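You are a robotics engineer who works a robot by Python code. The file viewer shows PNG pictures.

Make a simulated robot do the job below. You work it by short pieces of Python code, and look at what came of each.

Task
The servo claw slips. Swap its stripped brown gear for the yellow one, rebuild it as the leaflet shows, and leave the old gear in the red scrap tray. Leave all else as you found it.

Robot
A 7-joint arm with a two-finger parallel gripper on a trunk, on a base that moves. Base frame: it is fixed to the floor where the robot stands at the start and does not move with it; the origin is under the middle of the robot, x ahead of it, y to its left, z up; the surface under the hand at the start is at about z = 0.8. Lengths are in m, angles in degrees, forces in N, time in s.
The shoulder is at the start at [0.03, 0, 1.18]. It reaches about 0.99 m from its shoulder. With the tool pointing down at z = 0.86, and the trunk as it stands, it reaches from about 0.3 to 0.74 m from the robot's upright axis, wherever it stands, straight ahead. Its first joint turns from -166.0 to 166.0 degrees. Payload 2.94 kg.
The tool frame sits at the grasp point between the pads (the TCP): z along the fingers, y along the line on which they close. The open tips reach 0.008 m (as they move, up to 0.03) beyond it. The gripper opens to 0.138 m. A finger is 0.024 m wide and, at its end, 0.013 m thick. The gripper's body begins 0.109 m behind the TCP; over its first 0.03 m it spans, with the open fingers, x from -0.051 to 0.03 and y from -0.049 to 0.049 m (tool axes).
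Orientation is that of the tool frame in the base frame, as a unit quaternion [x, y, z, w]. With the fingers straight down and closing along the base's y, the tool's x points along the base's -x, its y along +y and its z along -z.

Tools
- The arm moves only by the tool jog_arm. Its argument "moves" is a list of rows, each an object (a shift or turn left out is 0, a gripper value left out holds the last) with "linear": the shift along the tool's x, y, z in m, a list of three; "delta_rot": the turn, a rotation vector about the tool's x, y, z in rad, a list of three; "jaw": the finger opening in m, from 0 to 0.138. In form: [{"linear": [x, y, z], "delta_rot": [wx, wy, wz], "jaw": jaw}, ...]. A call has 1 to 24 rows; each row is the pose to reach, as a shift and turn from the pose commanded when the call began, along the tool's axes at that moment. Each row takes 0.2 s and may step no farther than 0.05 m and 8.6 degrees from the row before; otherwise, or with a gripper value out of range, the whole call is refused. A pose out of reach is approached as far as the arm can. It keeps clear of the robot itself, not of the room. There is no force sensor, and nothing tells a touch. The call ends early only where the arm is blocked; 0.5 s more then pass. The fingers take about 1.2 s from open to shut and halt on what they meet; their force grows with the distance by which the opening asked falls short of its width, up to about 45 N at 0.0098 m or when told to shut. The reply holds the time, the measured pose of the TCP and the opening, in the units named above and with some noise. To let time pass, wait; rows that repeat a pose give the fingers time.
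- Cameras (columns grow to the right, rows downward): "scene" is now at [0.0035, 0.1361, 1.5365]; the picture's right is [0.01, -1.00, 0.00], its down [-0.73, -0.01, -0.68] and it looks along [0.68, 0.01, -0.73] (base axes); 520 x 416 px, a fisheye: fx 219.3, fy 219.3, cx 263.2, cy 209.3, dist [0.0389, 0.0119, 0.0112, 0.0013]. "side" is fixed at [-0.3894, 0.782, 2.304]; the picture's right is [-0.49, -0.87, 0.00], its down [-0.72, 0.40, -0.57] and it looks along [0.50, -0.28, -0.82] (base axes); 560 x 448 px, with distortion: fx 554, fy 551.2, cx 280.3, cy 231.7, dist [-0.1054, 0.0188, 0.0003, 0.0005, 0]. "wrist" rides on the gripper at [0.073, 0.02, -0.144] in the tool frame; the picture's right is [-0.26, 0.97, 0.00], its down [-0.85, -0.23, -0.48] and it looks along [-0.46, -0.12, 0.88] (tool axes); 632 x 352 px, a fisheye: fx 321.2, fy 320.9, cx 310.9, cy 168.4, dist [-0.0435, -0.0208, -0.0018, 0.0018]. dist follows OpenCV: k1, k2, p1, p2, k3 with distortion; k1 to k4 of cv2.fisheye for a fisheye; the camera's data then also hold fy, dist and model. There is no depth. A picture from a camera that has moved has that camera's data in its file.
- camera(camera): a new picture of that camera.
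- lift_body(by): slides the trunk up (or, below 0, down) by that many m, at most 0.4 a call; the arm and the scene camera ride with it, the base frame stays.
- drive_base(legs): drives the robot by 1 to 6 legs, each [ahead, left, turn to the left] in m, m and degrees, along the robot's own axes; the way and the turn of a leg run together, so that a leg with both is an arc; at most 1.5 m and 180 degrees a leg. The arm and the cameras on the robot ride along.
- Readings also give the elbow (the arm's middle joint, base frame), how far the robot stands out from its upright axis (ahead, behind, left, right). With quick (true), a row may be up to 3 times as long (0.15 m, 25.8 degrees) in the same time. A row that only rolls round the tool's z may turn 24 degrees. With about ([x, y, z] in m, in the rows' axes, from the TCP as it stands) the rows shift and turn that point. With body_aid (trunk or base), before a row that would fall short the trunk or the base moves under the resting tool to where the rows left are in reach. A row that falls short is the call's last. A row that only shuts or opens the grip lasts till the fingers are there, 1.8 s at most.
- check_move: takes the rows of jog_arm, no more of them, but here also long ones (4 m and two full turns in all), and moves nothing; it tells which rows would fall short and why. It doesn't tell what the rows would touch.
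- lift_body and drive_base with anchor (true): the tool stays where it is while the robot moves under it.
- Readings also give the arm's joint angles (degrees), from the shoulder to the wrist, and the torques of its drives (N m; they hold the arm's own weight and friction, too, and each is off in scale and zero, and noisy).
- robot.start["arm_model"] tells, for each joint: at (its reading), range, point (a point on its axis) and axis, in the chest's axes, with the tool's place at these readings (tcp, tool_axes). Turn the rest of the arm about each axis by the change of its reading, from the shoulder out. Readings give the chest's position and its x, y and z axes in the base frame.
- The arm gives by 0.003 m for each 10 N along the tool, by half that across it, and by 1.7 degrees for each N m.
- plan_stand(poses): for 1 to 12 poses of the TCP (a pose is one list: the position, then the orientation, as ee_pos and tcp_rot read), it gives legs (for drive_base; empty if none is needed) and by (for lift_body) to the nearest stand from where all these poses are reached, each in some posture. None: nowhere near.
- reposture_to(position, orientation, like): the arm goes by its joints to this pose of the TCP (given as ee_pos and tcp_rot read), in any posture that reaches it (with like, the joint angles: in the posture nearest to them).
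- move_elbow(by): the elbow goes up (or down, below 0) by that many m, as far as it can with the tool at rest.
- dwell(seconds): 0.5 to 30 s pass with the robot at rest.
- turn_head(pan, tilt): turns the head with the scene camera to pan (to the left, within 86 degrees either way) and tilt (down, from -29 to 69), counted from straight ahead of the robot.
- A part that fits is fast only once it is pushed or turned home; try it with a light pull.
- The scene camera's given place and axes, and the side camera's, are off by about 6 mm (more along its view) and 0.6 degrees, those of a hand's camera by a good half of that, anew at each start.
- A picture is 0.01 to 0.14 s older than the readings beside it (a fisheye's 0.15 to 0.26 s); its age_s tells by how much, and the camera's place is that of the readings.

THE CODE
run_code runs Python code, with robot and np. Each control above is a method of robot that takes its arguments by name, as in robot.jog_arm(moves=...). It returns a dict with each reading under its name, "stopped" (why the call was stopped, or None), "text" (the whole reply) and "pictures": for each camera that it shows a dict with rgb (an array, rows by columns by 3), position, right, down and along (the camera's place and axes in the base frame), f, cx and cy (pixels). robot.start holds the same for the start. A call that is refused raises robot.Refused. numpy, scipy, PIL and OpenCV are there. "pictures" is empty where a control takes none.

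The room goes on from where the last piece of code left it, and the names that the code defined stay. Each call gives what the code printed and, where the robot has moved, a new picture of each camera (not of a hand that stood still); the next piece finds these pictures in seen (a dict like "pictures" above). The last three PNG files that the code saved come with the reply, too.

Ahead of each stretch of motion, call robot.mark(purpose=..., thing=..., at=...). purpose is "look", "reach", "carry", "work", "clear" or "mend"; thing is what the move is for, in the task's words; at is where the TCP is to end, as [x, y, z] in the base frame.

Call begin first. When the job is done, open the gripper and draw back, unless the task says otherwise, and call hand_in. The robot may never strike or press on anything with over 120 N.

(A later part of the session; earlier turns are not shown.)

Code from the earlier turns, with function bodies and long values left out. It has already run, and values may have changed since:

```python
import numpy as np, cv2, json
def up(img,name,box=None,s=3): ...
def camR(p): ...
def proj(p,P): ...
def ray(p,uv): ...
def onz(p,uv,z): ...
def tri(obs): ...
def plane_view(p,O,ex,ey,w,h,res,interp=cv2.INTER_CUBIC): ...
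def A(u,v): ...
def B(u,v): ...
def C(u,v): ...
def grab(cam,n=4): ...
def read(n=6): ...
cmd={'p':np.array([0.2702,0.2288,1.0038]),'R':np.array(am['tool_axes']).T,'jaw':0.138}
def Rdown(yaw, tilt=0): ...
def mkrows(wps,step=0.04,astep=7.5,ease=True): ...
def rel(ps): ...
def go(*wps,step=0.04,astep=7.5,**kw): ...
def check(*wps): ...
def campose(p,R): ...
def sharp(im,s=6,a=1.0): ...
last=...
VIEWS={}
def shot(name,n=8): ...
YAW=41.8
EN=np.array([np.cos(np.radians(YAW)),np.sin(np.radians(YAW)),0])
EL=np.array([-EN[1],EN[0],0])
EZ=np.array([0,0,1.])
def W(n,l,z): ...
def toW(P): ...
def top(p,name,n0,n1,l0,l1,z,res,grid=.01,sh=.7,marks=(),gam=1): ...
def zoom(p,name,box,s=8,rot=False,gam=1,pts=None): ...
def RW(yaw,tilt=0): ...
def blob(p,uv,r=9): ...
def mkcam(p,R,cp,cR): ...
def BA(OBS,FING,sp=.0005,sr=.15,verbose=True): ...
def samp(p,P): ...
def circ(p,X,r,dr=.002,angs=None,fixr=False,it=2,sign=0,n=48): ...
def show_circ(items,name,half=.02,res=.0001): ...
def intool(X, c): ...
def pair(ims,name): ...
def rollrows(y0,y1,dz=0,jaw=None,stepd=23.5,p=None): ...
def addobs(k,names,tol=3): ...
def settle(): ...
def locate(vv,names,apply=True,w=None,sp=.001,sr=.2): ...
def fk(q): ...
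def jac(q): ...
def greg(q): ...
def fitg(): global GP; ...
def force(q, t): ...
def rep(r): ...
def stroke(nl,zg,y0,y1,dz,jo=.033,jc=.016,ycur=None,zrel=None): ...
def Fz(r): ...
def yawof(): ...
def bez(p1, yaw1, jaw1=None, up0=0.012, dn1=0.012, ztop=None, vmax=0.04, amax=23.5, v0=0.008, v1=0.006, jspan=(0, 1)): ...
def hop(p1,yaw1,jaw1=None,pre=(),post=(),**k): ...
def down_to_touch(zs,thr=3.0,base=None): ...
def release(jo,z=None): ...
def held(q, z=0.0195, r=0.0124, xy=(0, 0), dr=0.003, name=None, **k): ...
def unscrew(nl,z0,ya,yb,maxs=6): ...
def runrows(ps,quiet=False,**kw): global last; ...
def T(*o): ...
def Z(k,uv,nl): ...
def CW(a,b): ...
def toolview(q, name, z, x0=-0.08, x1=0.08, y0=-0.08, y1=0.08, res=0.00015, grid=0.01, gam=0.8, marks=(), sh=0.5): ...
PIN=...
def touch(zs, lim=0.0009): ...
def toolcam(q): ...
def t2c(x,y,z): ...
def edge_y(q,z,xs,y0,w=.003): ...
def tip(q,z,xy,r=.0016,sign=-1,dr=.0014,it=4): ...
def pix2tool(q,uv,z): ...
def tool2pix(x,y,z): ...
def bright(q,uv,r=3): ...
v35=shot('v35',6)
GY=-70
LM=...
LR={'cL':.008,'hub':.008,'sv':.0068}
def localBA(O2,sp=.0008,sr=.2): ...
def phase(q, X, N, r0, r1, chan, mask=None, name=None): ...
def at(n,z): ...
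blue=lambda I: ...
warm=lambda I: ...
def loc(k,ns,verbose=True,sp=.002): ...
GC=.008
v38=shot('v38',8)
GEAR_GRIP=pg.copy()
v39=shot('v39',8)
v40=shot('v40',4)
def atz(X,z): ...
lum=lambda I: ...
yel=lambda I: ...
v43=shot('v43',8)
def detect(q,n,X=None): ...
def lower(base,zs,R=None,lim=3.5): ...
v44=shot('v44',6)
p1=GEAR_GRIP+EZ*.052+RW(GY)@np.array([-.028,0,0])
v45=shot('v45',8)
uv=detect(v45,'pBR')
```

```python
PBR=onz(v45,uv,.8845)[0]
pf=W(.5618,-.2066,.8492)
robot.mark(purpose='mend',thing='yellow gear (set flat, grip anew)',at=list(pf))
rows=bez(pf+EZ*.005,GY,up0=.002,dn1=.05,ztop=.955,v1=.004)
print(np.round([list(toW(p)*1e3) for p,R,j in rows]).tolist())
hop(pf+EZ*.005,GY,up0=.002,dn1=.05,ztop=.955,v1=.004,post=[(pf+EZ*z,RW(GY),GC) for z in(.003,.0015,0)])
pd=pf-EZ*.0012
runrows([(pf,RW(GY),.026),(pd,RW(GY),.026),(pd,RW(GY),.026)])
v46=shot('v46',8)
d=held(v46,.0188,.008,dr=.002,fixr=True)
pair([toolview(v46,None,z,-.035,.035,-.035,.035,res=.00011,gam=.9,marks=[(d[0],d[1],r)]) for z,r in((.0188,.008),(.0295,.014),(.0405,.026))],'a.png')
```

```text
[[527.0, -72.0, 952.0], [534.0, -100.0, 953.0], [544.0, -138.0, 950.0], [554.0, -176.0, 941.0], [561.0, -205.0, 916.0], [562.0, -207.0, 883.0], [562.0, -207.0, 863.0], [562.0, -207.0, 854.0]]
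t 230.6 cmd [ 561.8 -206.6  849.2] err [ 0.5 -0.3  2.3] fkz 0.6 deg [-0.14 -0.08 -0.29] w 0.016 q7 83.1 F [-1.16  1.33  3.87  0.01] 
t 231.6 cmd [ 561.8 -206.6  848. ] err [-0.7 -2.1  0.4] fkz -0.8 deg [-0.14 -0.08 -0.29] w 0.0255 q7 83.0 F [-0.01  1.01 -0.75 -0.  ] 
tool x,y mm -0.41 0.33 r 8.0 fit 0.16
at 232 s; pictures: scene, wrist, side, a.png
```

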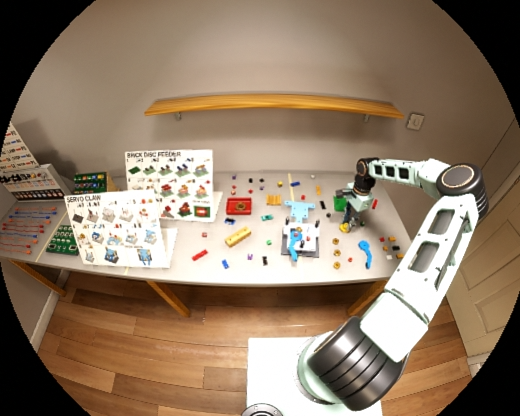

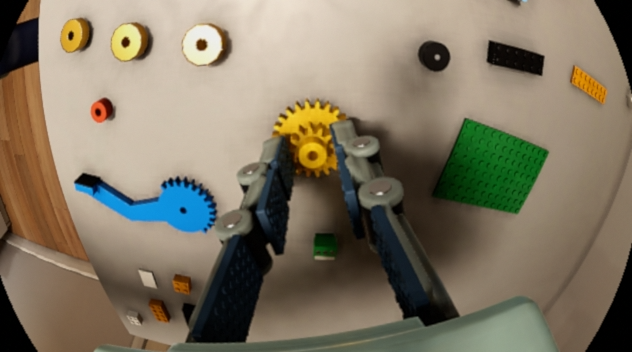

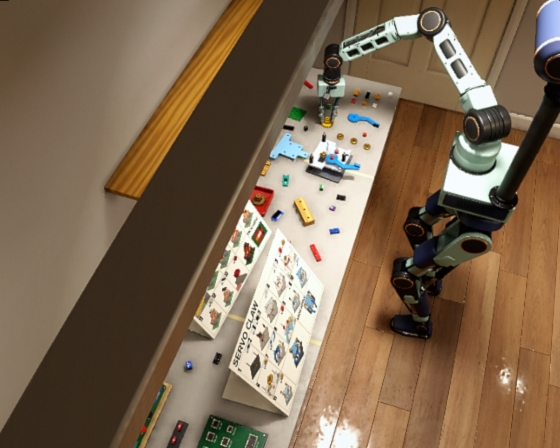

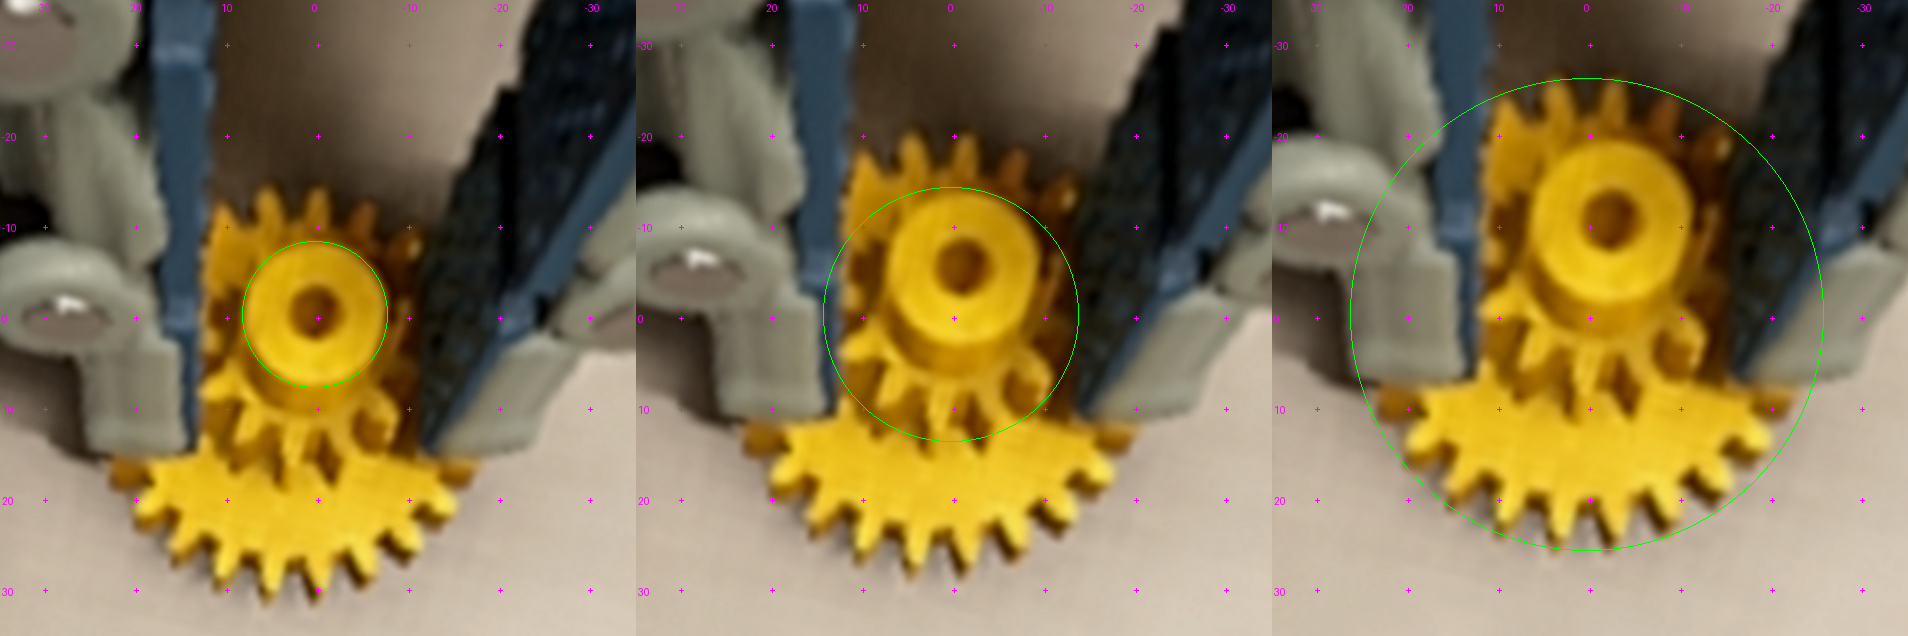

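```python
def ringfit(q,X,r,w=.0008,rng=.002,chan=lambda I:I.sum(-1)):
    # centre of a thin dark ring
    a=np.linspace(0,6.283,36,endpoint=False);D=np.cos(a)[:,None]*EN+np.sin(a)[:,None]*EL;X=X.copy()
    for rg,nn in((rng,9),(rng/4,7),(rng/14,5)):
        g=np.linspace(-rg,rg,nn);C_=X+g[:,None,None]*EN+g[None,:,None]*EL
        f=lambda rr:chan(samp(q,C_[:,:,None]+D*rr))
        s=np.clip((f(r-w*1.5)+f(r+w*1.5))/2-f(r),-40,120).mean(2);i,j=np.unravel_index(s.argmax(),s.shape);X=C_[i,j]
    return X,s.max()
def holefit(q,X,r=.003): return circ(q,X,r,.0016,it=4,fixr=True,sign=1,n=32)[0]
_det=detect
def detect(q,n,X=None):
    X=LM[n] if X is None else X
    if n=='sv': return proj(q,ringfit(q,X,.0066)[0])[0]
    if n[0]=='k': return proj(q,holefit(q,X))[0]
    return _det(q,n,X)
# holes of the parked plate
for n,uv in {'k1':(401,85),'k2':(444.5,72.5),'k3':(476,87),'k4':(428.5,121.5),'k5':(459.5,130.5)}.items():
    LM[n]=holefit(v43,onz(v43,uv,.816)[0])
LM['pL']=W(.5505,.0425,.890)
O3={};items=[]
use={k:['pFL','pFR','pF','cL','sv','k1','k2','k3','k4','k5'] for k in('v36','v37','v38','v39','v43','v44')}
use['v45']=['pFR','pF','sv','k1','k2','k3','k4','k5','pFL']
for k in('v36','v37'): use[k]+=['pBR']
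for k,ns in use.items():
    for n in ns:
        uv=detect(VIEWS[k],n);O3.setdefault(n,{})[k]=tuple(uv)
        if k in('v43','v45'): items.append((VIEWS[k],onz(VIEWS[k],uv,LM[n][2])[0],LR.get(n,.003)))
show_circ(items[1:],'b.png')
for k,ns in {'v30':['pFL','pBR','pF','cL','sv'],'v31':['pFL','pBR','pF','cL','sv'],'v25':['pFL','pF','cL'],'v26':['pFL','pF','cL'],'v28':['pFL','pF','cL']}.items():
    for n in ns: O3[n][k]=tuple(detect(VIEWS[k],n))
sv44=VIEWS['v44']['tp'].copy();VIEWS['v44']['tp']=sv44+np.array([0,0,.0075])+EN*.002-EL*.0025
localBA(O3)
uv=detect(v45,'pBR',PBR);PBR=onz(v45,uv,LM['pBR'][2])[0];print('pin now',toW(PBR)*1e3)
ct=toolcam(v46);X=t2c(d[0],d[1],0)
def tphase(q,xy,z,N,r0,r1,chan,mask):
    c=toolcam(q);a=np.arange(mask[0],mask[1],.5);rr=np.linspace(r0,r1,5)
    P=np.array([[t2c(xy[0]+r*np.cos(np.radians(t)),xy[1]+r*np.sin(np.radians(t)),z) for r in rr] for t in a]);s=chan(samp(c,P).mean(1));s-=s.mean()
    cc=(s*np.exp(1j*N*np.radians(a))).mean();return round(np.degrees(np.angle(cc))/N%(360/N),2),round(abs(cc)/s.std()*1.414,2)
print('now',tphase(v46,d,.0405,24,.023,.025,yel,(-45,45)),'before',tphase(v43,(-.0001,.0001),.0415,24,.023,.025,yel,(-45,45)),'brown',tphase(v39,(-.0003,.0001),.0415,24,.023,.025,warm,(5,65)))
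```

```text
v25 [-0.19 -0.19 -0.83] [-0.02 -0.   -0.07]
v26 [-0.05  0.25  0.05] [-0.   -0.01 -0.11]
v28 [-0.64 -0.51 -0.59] [-0.02 -0.02 -0.19]
v30 [1.32 0.14 0.07] [ 0.01  0.   -0.16]
v31 [ 1.5   0.8  -0.66] [ 0.02 -0.01 -0.01]
v36 [ 0.11 -0.63 -0.86] [-0.05  0.01  0.08]
v37 [-0.83 -0.19  0.19] [-0.06  0.03  0.12]
v38 [-0.5   0.35  0.98] [ 0.01 -0.01  0.11]
v39 [-0.56  0.03  0.4 ] [ 0.   -0.01  0.14]
v43 [-0.34  0.26  0.05] [-0.01  0.05  0.06]
v44 [0.36 0.37 0.37] [0.05 0.03 0.08]
v45 [ 0.34 -0.31  0.76] [ 0.04 -0.03 -0.04]
pFL [482.7  17.1 884.6] [0.3, 0.2, 0.3, 0.1, 0.1, 0.2, 1.3, 0.2, 0.2, 0.2, 0.3, 0.0]
pFR [478.4 -28.5 890.5] [0.7, 0.2, 0.1, 0.1, 0.1, 0.9, 0.5]
pF [445.   -2.7 889.2] [0.4, 0.2, 0.4, 0.1, 0.2, 0.5, 0.2, 0.1, 0.2, 0.3, 0.2, 0.4]
cL [482.8  16.8 875.6] [0.3, 0.4, 0.3, 0.4, 0.5, 1.1, 0.1, 0.4, 0.2, 0.6, 0.7]
sv [517.    1.6 861.8] [0.1, 0.3, 0.1, 0.4, 0.2, 0.6, 0.2, 0.1, 0.2]
k1 [587.1  -9.4 818.1] [0.1, 0.1, 0.1, 0.1, 0.0, 0.2, 0.1]
k2 [625.1   9.  819.7] [0.1, 0.1, 0.1, 0.0, 0.1, 0.2, 0.0]
k3 [660.1   3.9 819.4] [0.1, 0.1, 0.0, 0.0, 0.2, 0.2, 0.1]
k4 [618.5 -37.9 818.8] [0.1, 0.1, 0.1, 0.4, 0.3, 0.3, 0.1]
k5 [653.7 -43.1 818.7] [0.2, 0.1, 0.1, 0.1, 0.0, 0.2, 0.2]
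pBR [513.4 -34.2 884.2] [0.2, 0.4, 0.2, 0.3]
pin now [511.9703 -30.9944 884.2012]
now (np.float64(7.11), np.float64(0.96)) before (np.float64(10.9), np.float64(0.95)) brown (np.float64(10.3), np.float64(0.97))
at 232 s; pictures: b.png
```

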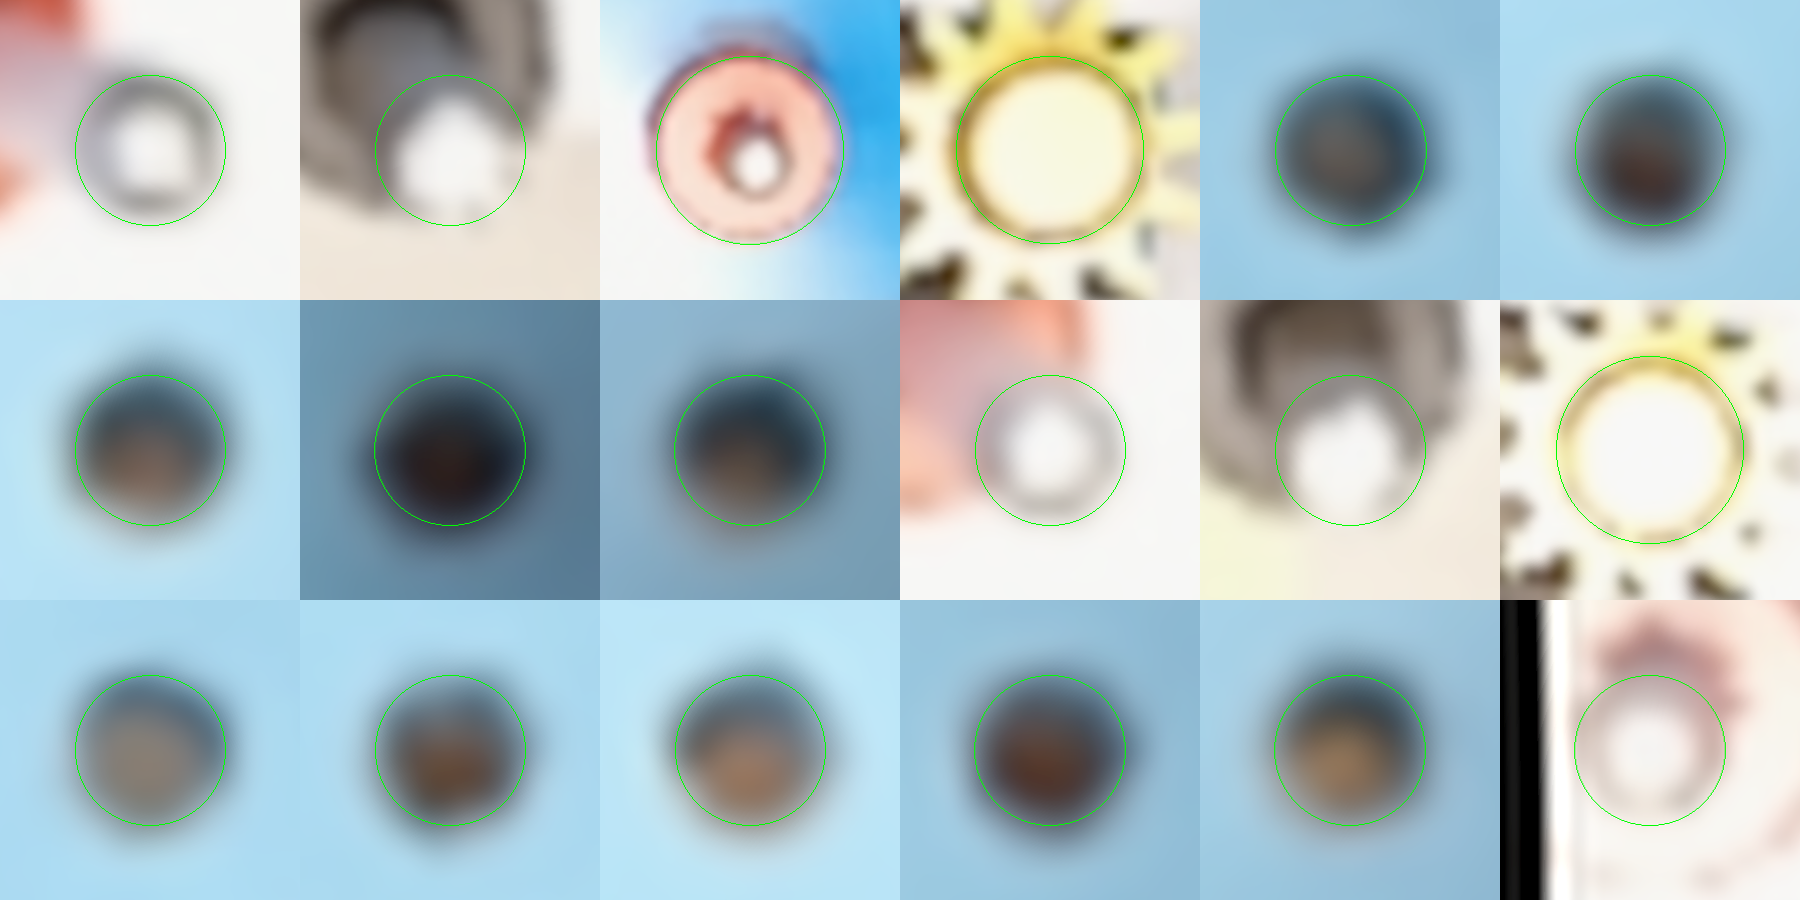

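```python
def col(nl,z0=.845,z1=.9): return [W(*nl,z) for z in np.arange(z0,z1+1e-6,.005)]
pts=lambda q:proj(q,col(PIN['FR'],.855,.895)+col(PIN['FL'],.875,.895)+col(PIN['BR'],.845,.895))
pair([zoom(v35,None,(0,225,125,352),8,gam=.7,pts=pts(v35)),zoom(v40,None,(0,130,85,260),8,gam=.6,pts=pts(v40))],'a.png')
pair([zoom(VIEWS[k],None,b,10,gam=1.2,pts=pts(VIEWS[k])) for k,b in(('v37',(225,105,285,175)),('v43',(235,85,295,155)),('v45',(225,45,315,115)))],'b.png')
for k in('v36','v37','v38','v39','v43','v44','v45'): print(k,np.round(O3['pFR'][k],1),[ (toW(onz(VIEWS[k],O3['pFR'][k],z))[0][:2]*1e3).round(1) for z in(.8845,.8875,.8905)])
```

```text
v36 [250.  134.3] [array([477.2, -31.4]), array([477.7, -30.1]), array([478.2, -28.8])]
v37 [244.5 152.6] [array([477.2, -31.5]), array([477.7, -30. ]), array([478.3, -28.5])]
v38 [242.5 151.7] [array([477.3, -31.4]), array([477.9, -29.9]), array([478.5, -28.4])]
v39 [255.4 122.7] [array([477.5, -30.8]), array([477.9, -29.7]), array([478.4, -28.6])]
v43 [255.  123.1] [array([477.4, -30.7]), array([477.9, -29.6]), array([478.4, -28.5])]
v44 [250.4 120.2] [array([477.7, -30.1]), array([478.2, -29. ]), array([478.7, -27.9])]
v45 [243.3  77.5] [array([477.6, -29.8]), array([478.2, -29.2]), array([478.7, -28.5])]
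at 232 s; pictures: a.png
```

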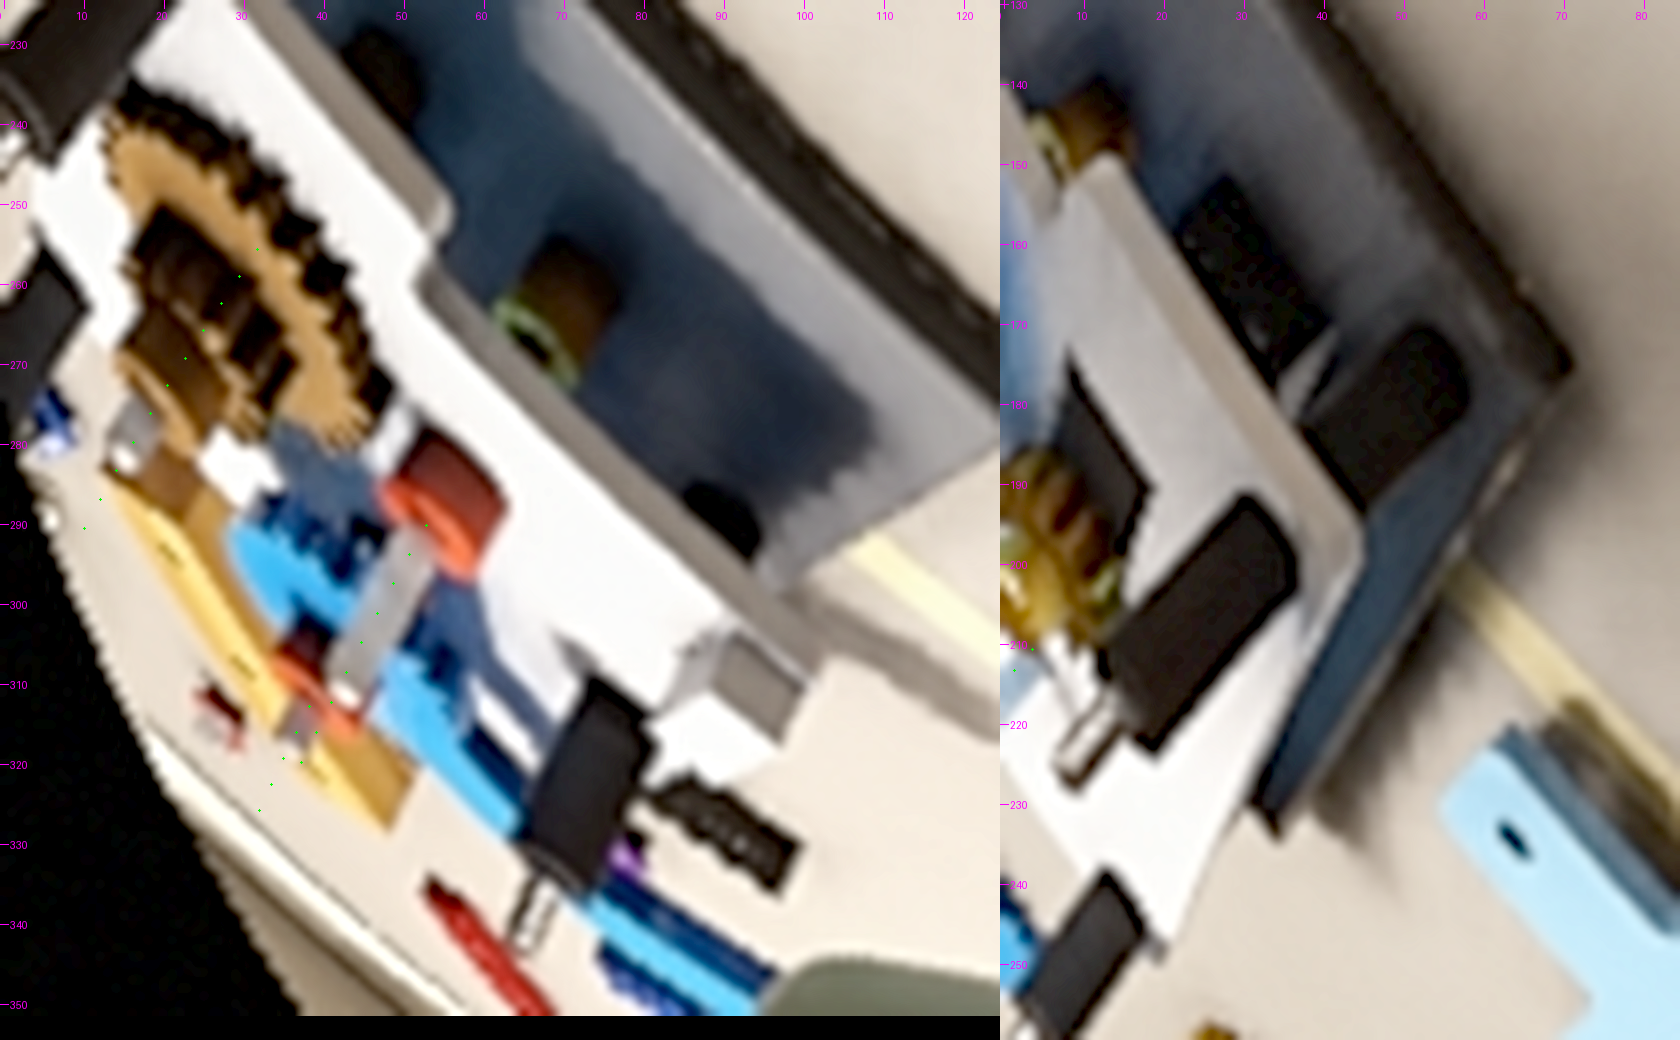

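```python
LM['pFR']=W(.4776,-.0298,.8845)
pg=cmd['p']+cmd['R']@np.array([-.0003,.0003,0]);GC=.004
runrows([(pg,RW(GY),GC)])
GY2=-73.4
tgt=toW(PBR)[:2]+np.array([.0003,-.0003]);ph=W(*tgt,.9365)
robot.mark(purpose='carry',thing='yellow gear',at=list(W(*tgt,.894)))
hop(ph,GY2,up0=.075,dn1=.008,ztop=.965,v1=.003)
rep(settle());v47=shot('v47',8)
loc('v47',['pFL','pF','cL','sv','k1','k2','k3','k4','k5'])
dg=held(v47,.0188,.008,dr=.0015,fixr=True,angs=np.r_[np.arange(-60,60,6),np.arange(120,240,6)]-YAW)
print('pin in tool',intool(PBR,v47)*1e3,tphase(v47,dg,.0405,24,.023,.025,yel,(-45,45)))
pair([toolview(v47,None,z,-.035,.035,-.035,.035,res=.00011,gam=.9,marks=[(dg[0],dg[1],r)]) for z,r in((.0188,.008),(.0405,.026))],'a.png')
```

```text
t 232.4 cmd [ 562.2 -206.8  848. ] err [-1.  -1.9  0.3] fkz -0.8 deg [-0.14 -0.08 -0.29] w 0.0158 q7 83.0 F [ 0.36  0.82 -1.49 -0.02] 
t 235.0 cmd [512.3 -31.3 936.5] err [ 0.3 -2.   0.2] fkz -0.7 deg [-0.06 -0.22 -0.2 ] w 0.0158 q7 107.7 F [-0.2   0.62  0.97 -0.08] 
t 235.5 cmd [512.3 -31.3 936.5] err [ 0.3 -2.   0.2] fkz -0.7 deg [-0.06 -0.22 -0.2 ] w 0.0158 q7 107.6 F [-0.05  0.73 -0.52 -0.02] 
v47 hand off (n,l,z) [ 0.4  -1.41 -0.05] deg [ 0.02 -0.01 -0.06] res {'pFL': 0.9, 'pF': 0.5, 'cL': 0.7, 'sv': 0.4, 'k1': 0.2, 'k2': 0.4, 'k3': 0.2, 'k4': 0.2, 'k5': 0.3}
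tool x,y mm -1.24 0.23 r 8.0 fit 0.19
pin in tool [ 1.8429 -0.2088 52.2478] (np.float64(7.08), np.float64(0.96))
at 236 s; pictures: scene, wrist, side, a.png
```

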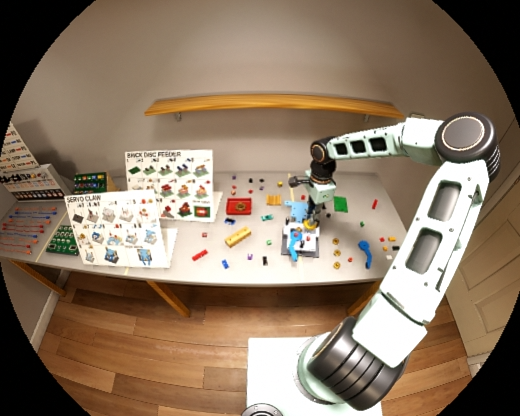

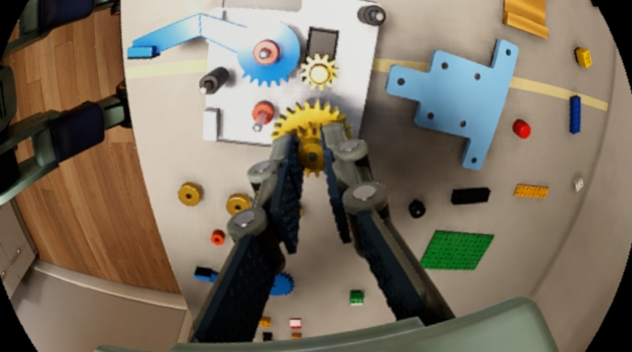

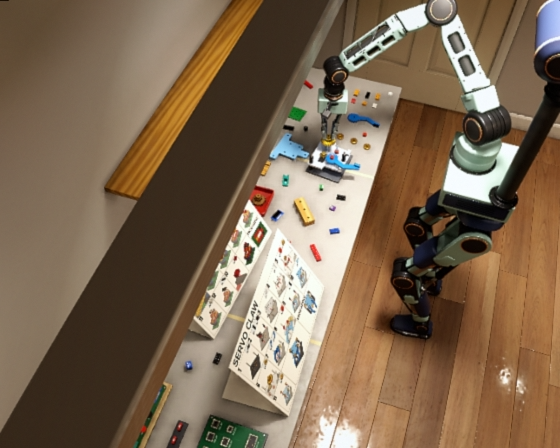

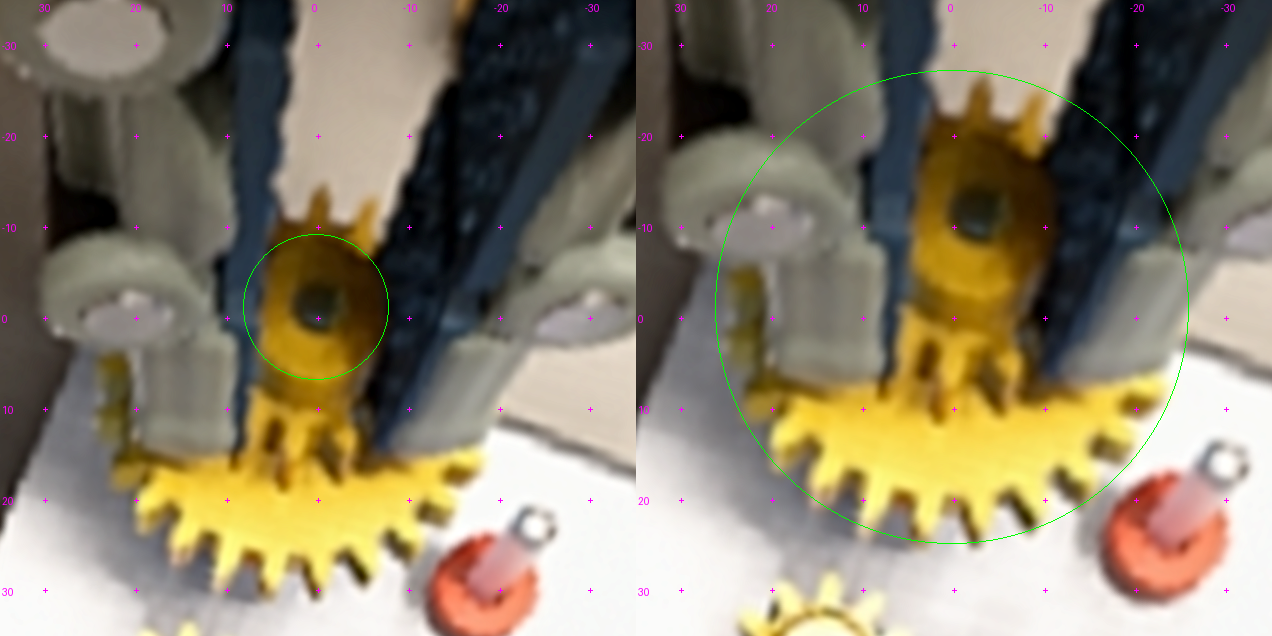

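```python
dg=np.array([-.0011,.0002,0])
def aim(q,P,dg):
    e=intool(P,q)-dg;e[2]=0;return cmd['R']@e,e
s,e=aim(v47,PBR,dg);p=cmd['p']+s;p[2]=.9352
runrows([(p,cmd['R'],GC),(p,cmd['R'],GC),(p,cmd['R'],GC)])
v48=shot('v48',8)
loc('v48',['pFL','pF','cL','sv','k1','k2','k3','k4','k5'])
print('pin in tool',intool(PBR,v48)*1e3,'FR',toW(onz(v48,detect(v48,'pFR'),.8845))*1e3)
```

```text
t 236.2 cmd [511.  -28.6 935.2] err [-0.1 -2.   1.8] fkz 1.1 deg [-0.09 -0.33 -0.2 ] w 0.0158 q7 108.1 F [ 0.4   0.36 -0.32 -0.06] 
v48 hand off (n,l,z) [ 0.38 -0.92  1.18] deg [ 0.06 -0.03 -0.05] res {'pFL': 0.9, 'pF': 0.7, 'cL': 0.4, 'sv': 0.6, 'k1': 0.2, 'k2': 0.1, 'k3': 0.1, 'k4': 0.3, 'k5': 0.2}
pin in tool [-1.5832  0.0436 52.1781] FR [[477.613  -30.1216 884.5   ]]
at 236 s; pictures: scene, wrist, side
```

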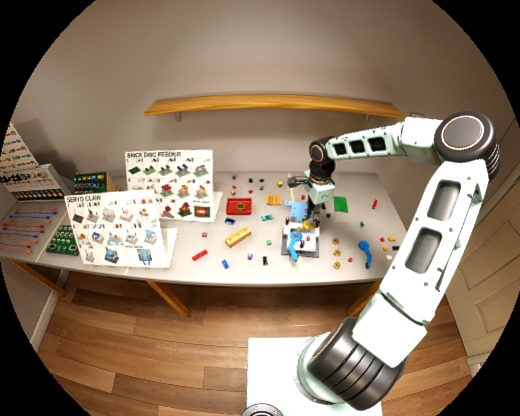

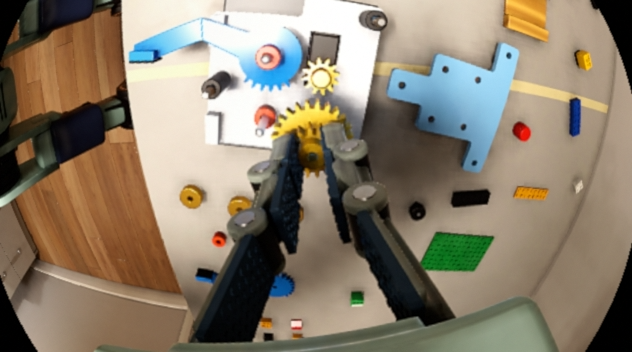

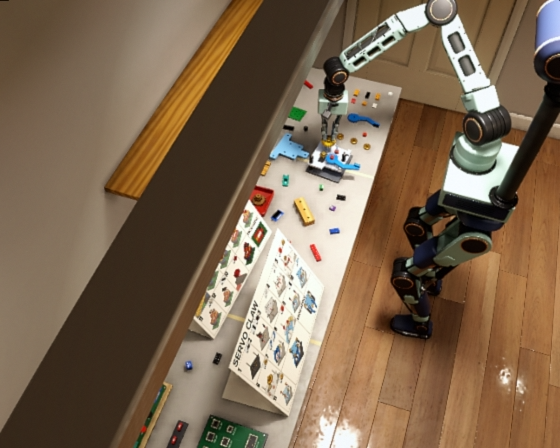

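```python
s,e=aim(v48,PBR,dg);p=cmd['p']+s*.8
robot.mark(purpose='work',thing='yellow gear (onto its pin)',at=list(GEAR_GRIP))
runrows([(p-EZ*z,cmd['R'],GC) for z in(.002,.004,.0055,.0055)])
v49=shot('v49',6)
loc('v49',['pFL','pF','cL','sv','k1','k2','k3','k4','k5'])
print('pin in tool',intool(PBR,v49)*1e3)
pair([zoom(q,None,(260,85,365,185),8,gam=.9) for q in(v48,v49)],'a.png')
```

```text
t 237.1 cmd [511.  -29.  929.7] err [ 0.6 -1.3  0.7] fkz -0.6 deg [-0.09 -0.33 -0.2 ] w 0.0158 q7 109.0 F [ 0.03  0.59 -1.47 -0.07] 
v49 hand off (n,l,z) [ 0.82 -1.1   1.3 ] deg [ 0.05 -0.02 -0.04] res {'pFL': 1.0, 'pF': 0.8, 'cL': 0.5, 'sv': 0.6, 'k1': 0.1, 'k2': 0.2, 'k3': 0.1, 'k4': 0.1, 'k5': 0.1}
pin in tool [-0.9044 -0.1752 46.796 ]
at 237 s; pictures: scene, wrist, side, a.png
```

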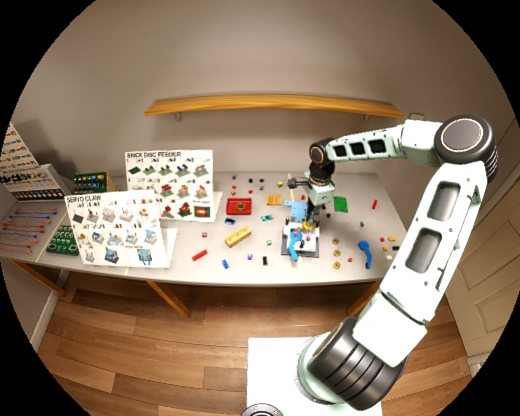

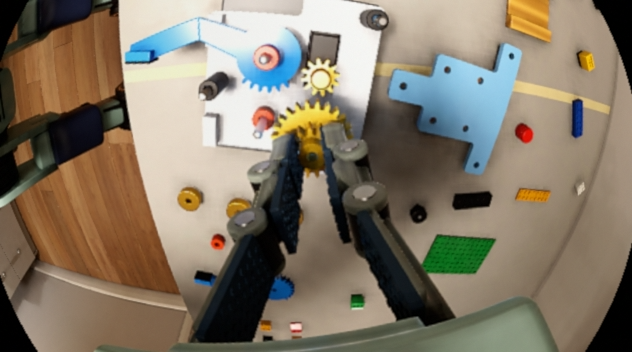

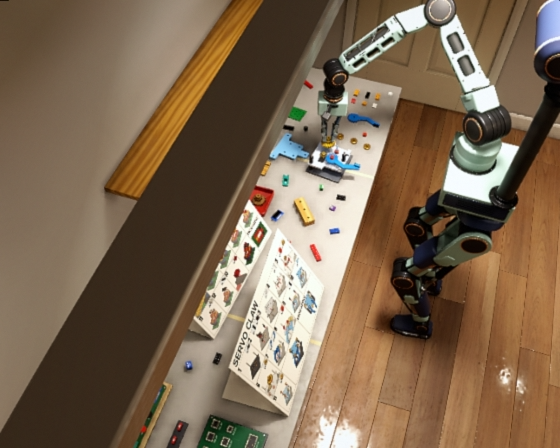

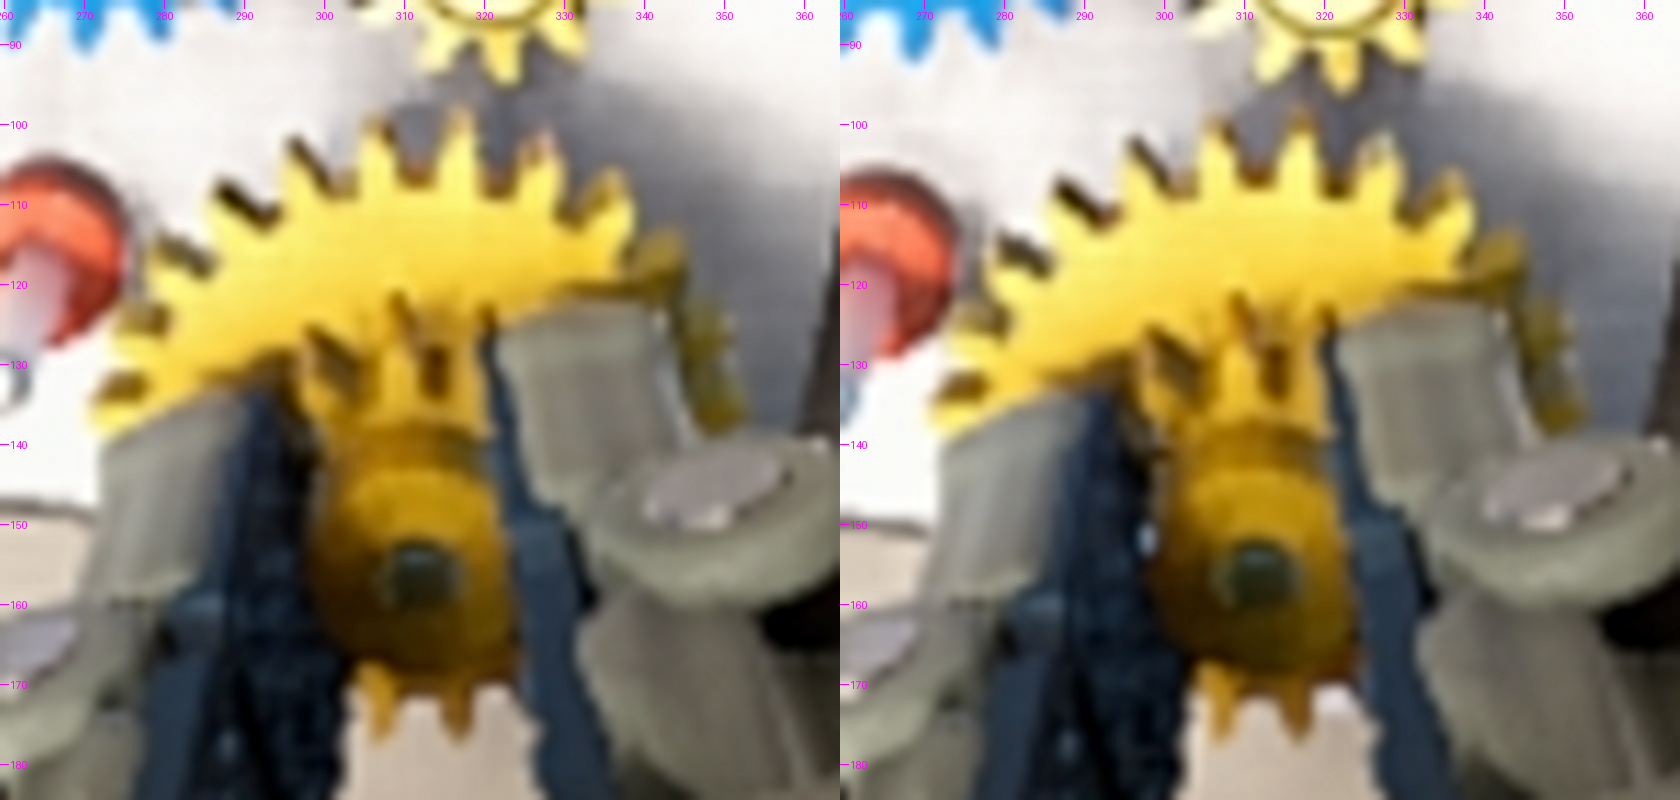

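```python
p=cmd['p'].copy();sh=LM['pBR']-PBR;sh[2]=0
r=runrows([(p-EZ*.002,cmd['R'],GC),(p-EZ*.004+sh*.1,cmd['R'],GC)])
if Fz(r)<2.5:
    r=runrows([(p-EZ*z+sh*f,cmd['R'],GC) for z,f in((.006,.5),(.009,.9),(.012,1))])
if Fz(r)<2.5:
    r=runrows([(p-EZ*z+sh,cmd['R'],GC) for z in(.017,.022,.026,.026,.026)])
v50=shot('v50',6)
loc('v50',['pFL','pF','cL','sv','k1','k2','k3','k4','k5'])
print('nominal pin in tool',intool(LM['pBR'],v50)*1e3)
print('servo',phase(v50,at('sv',.8535),12,.0115,.0135,warm,(-20,200)))
pair([zoom(q,None,(260,65,365,185),8,gam=.9) for q in(v38,v50)],'a.png')
```

```text
t 237.8 cmd [511.2 -29.3 925.7] err [ 0.1 -2.   0.6] fkz -0.2 deg [-0.06 -0.22 -0.2 ] w 0.0158 q7 109.2 F [-0.54  0.54  1.17 -0.  ] 
t 238.9 cmd [512.4 -32.2 917.7] err [-0.4 -2.3  1.5] fkz 0.6 deg [-0.06 -0.22 -0.2 ] w 0.0158 q7 109.2 F [ 0.12  0.44  0.36 -0.03] 
t 240.0 cmd [512.4 -32.2 903.7] err [-0.  -1.2  0.2] fkz -0.7 deg [-0.06 -0.22 -0.2 ] w 0.0158 q7 109.9 F [ 0.3   0.72 -0.95 -0.04] 
v50 hand off (n,l,z) [ 0.04 -0.55  0.6 ] deg [ 0.06 -0.03 -0.1 ] res {'pFL': 0.7, 'pF': 0.4, 'cL': 0.4, 'sv': 1.1, 'k1': 0.2, 'k2': 0.1, 'k3': 0.1, 'k4': 0.1, 'k5': 0.3}
nominal pin in tool [-1.6412  0.4362 20.0975]
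servo (np.float64(7.26), np.float64(0.57))
at 240 s; pictures: scene, wrist, side, a.png
```

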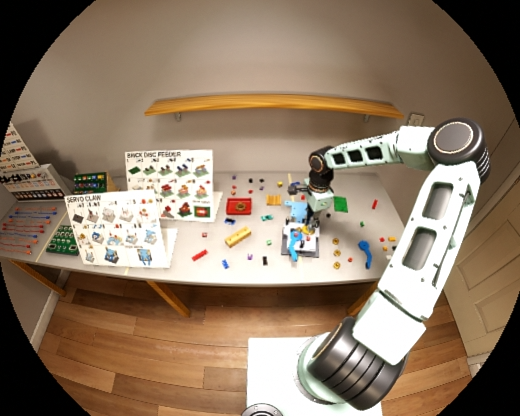

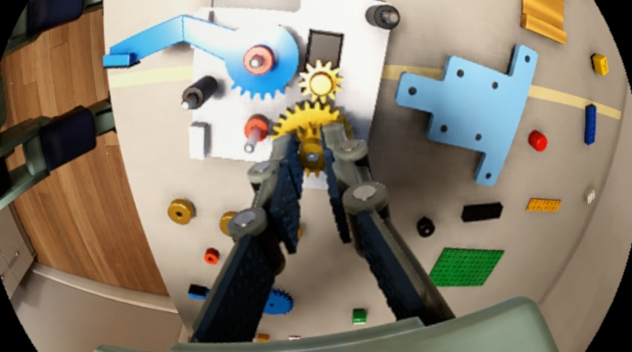

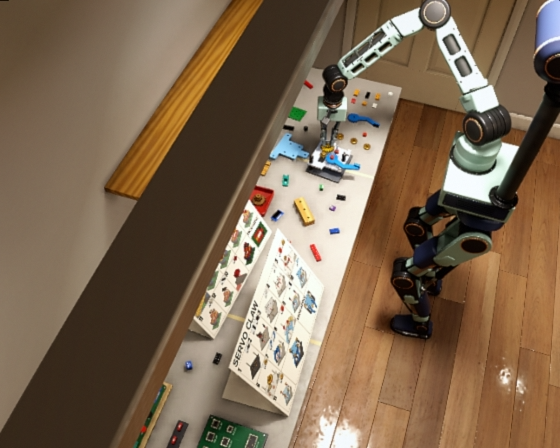

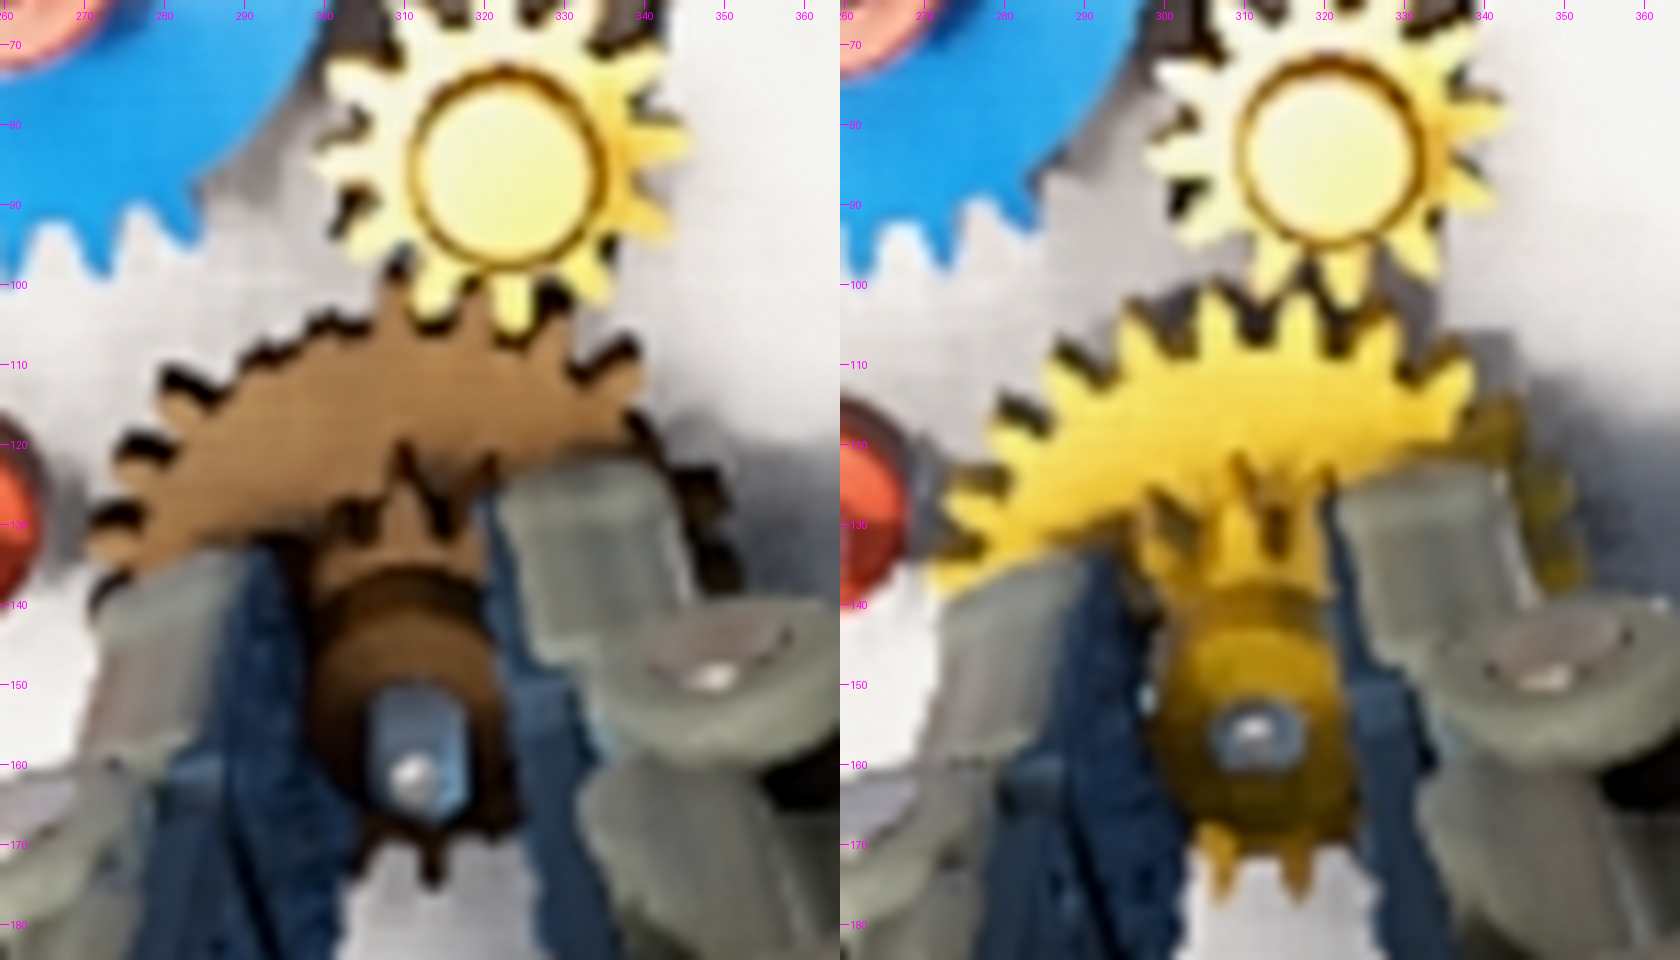

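```python
s,e=aim(v50,LM['pBR'],dg);p=cmd['p']+s
r=runrows([(p-EZ*z,cmd['R'],GC) for z in(.002,.0045)])
if Fz(r)<2.5:
    r=runrows([(p-EZ*z,cmd['R'],GC) for z in(.007,.009)])
    if Fz(r)<2.5: zt_=touch([.893,.8915,.890]);print(zt_)
rep(settle());v51=shot('v51',6)
loc('v51',['pFL','pF','cL','sv','k1','k2','k3','k4','k5'])
pair([zoom(q,None,(260,65,365,185),8,gam=.9) for q in(v38,v51)],'a.png')
```

```text
t 240.7 cmd [512.8 -32.6 899.2] err [ 0.7 -1.1  0.6] fkz -0.5 deg [-0.06 -0.22 -0.2 ] w 0.0158 q7 110.1 F [-0.2   0.69 -1.05 -0.01] 
t 241.4 cmd [512.8 -32.6 894.7] err [-0.6 -1.2  0.7] fkz 0.0 deg [-0.06 -0.22 -0.2 ] w 0.0158 q7 110.1 F [ 0.12  1.63 -1.09 -0.04] 
t 241.7 cmd [512.8 -32.6 893. ] err [-0.6 -1.2  2.3] fkz 1.7 deg [-0.06 -0.22 -0.2 ] w 0.0158 q7 110.1 F [-0.26  0.68  5.39 -0.06] 
0.8946000000000001
t 242.2 cmd [512.8 -32.6 893. ] err [-0.5 -1.3  2.3] fkz 1.4 deg [-0.06 -0.22 -0.2 ] w 0.0158 q7 110.1 F [-0.29  0.72  3.7   0.01] 
v51 hand off (n,l,z) [-0.22 -0.3   2.49] deg [ 0.03 -0.11 -0.08] res {'pFL': 0.2, 'pF': 0.2, 'cL': 0.3, 'sv': 0.3, 'k1': 0.2, 'k2': 0.0, 'k3': 0.1, 'k4': 0.3, 'k5': 0.1}
at 242 s; pictures: scene, wrist, side, a.png
```

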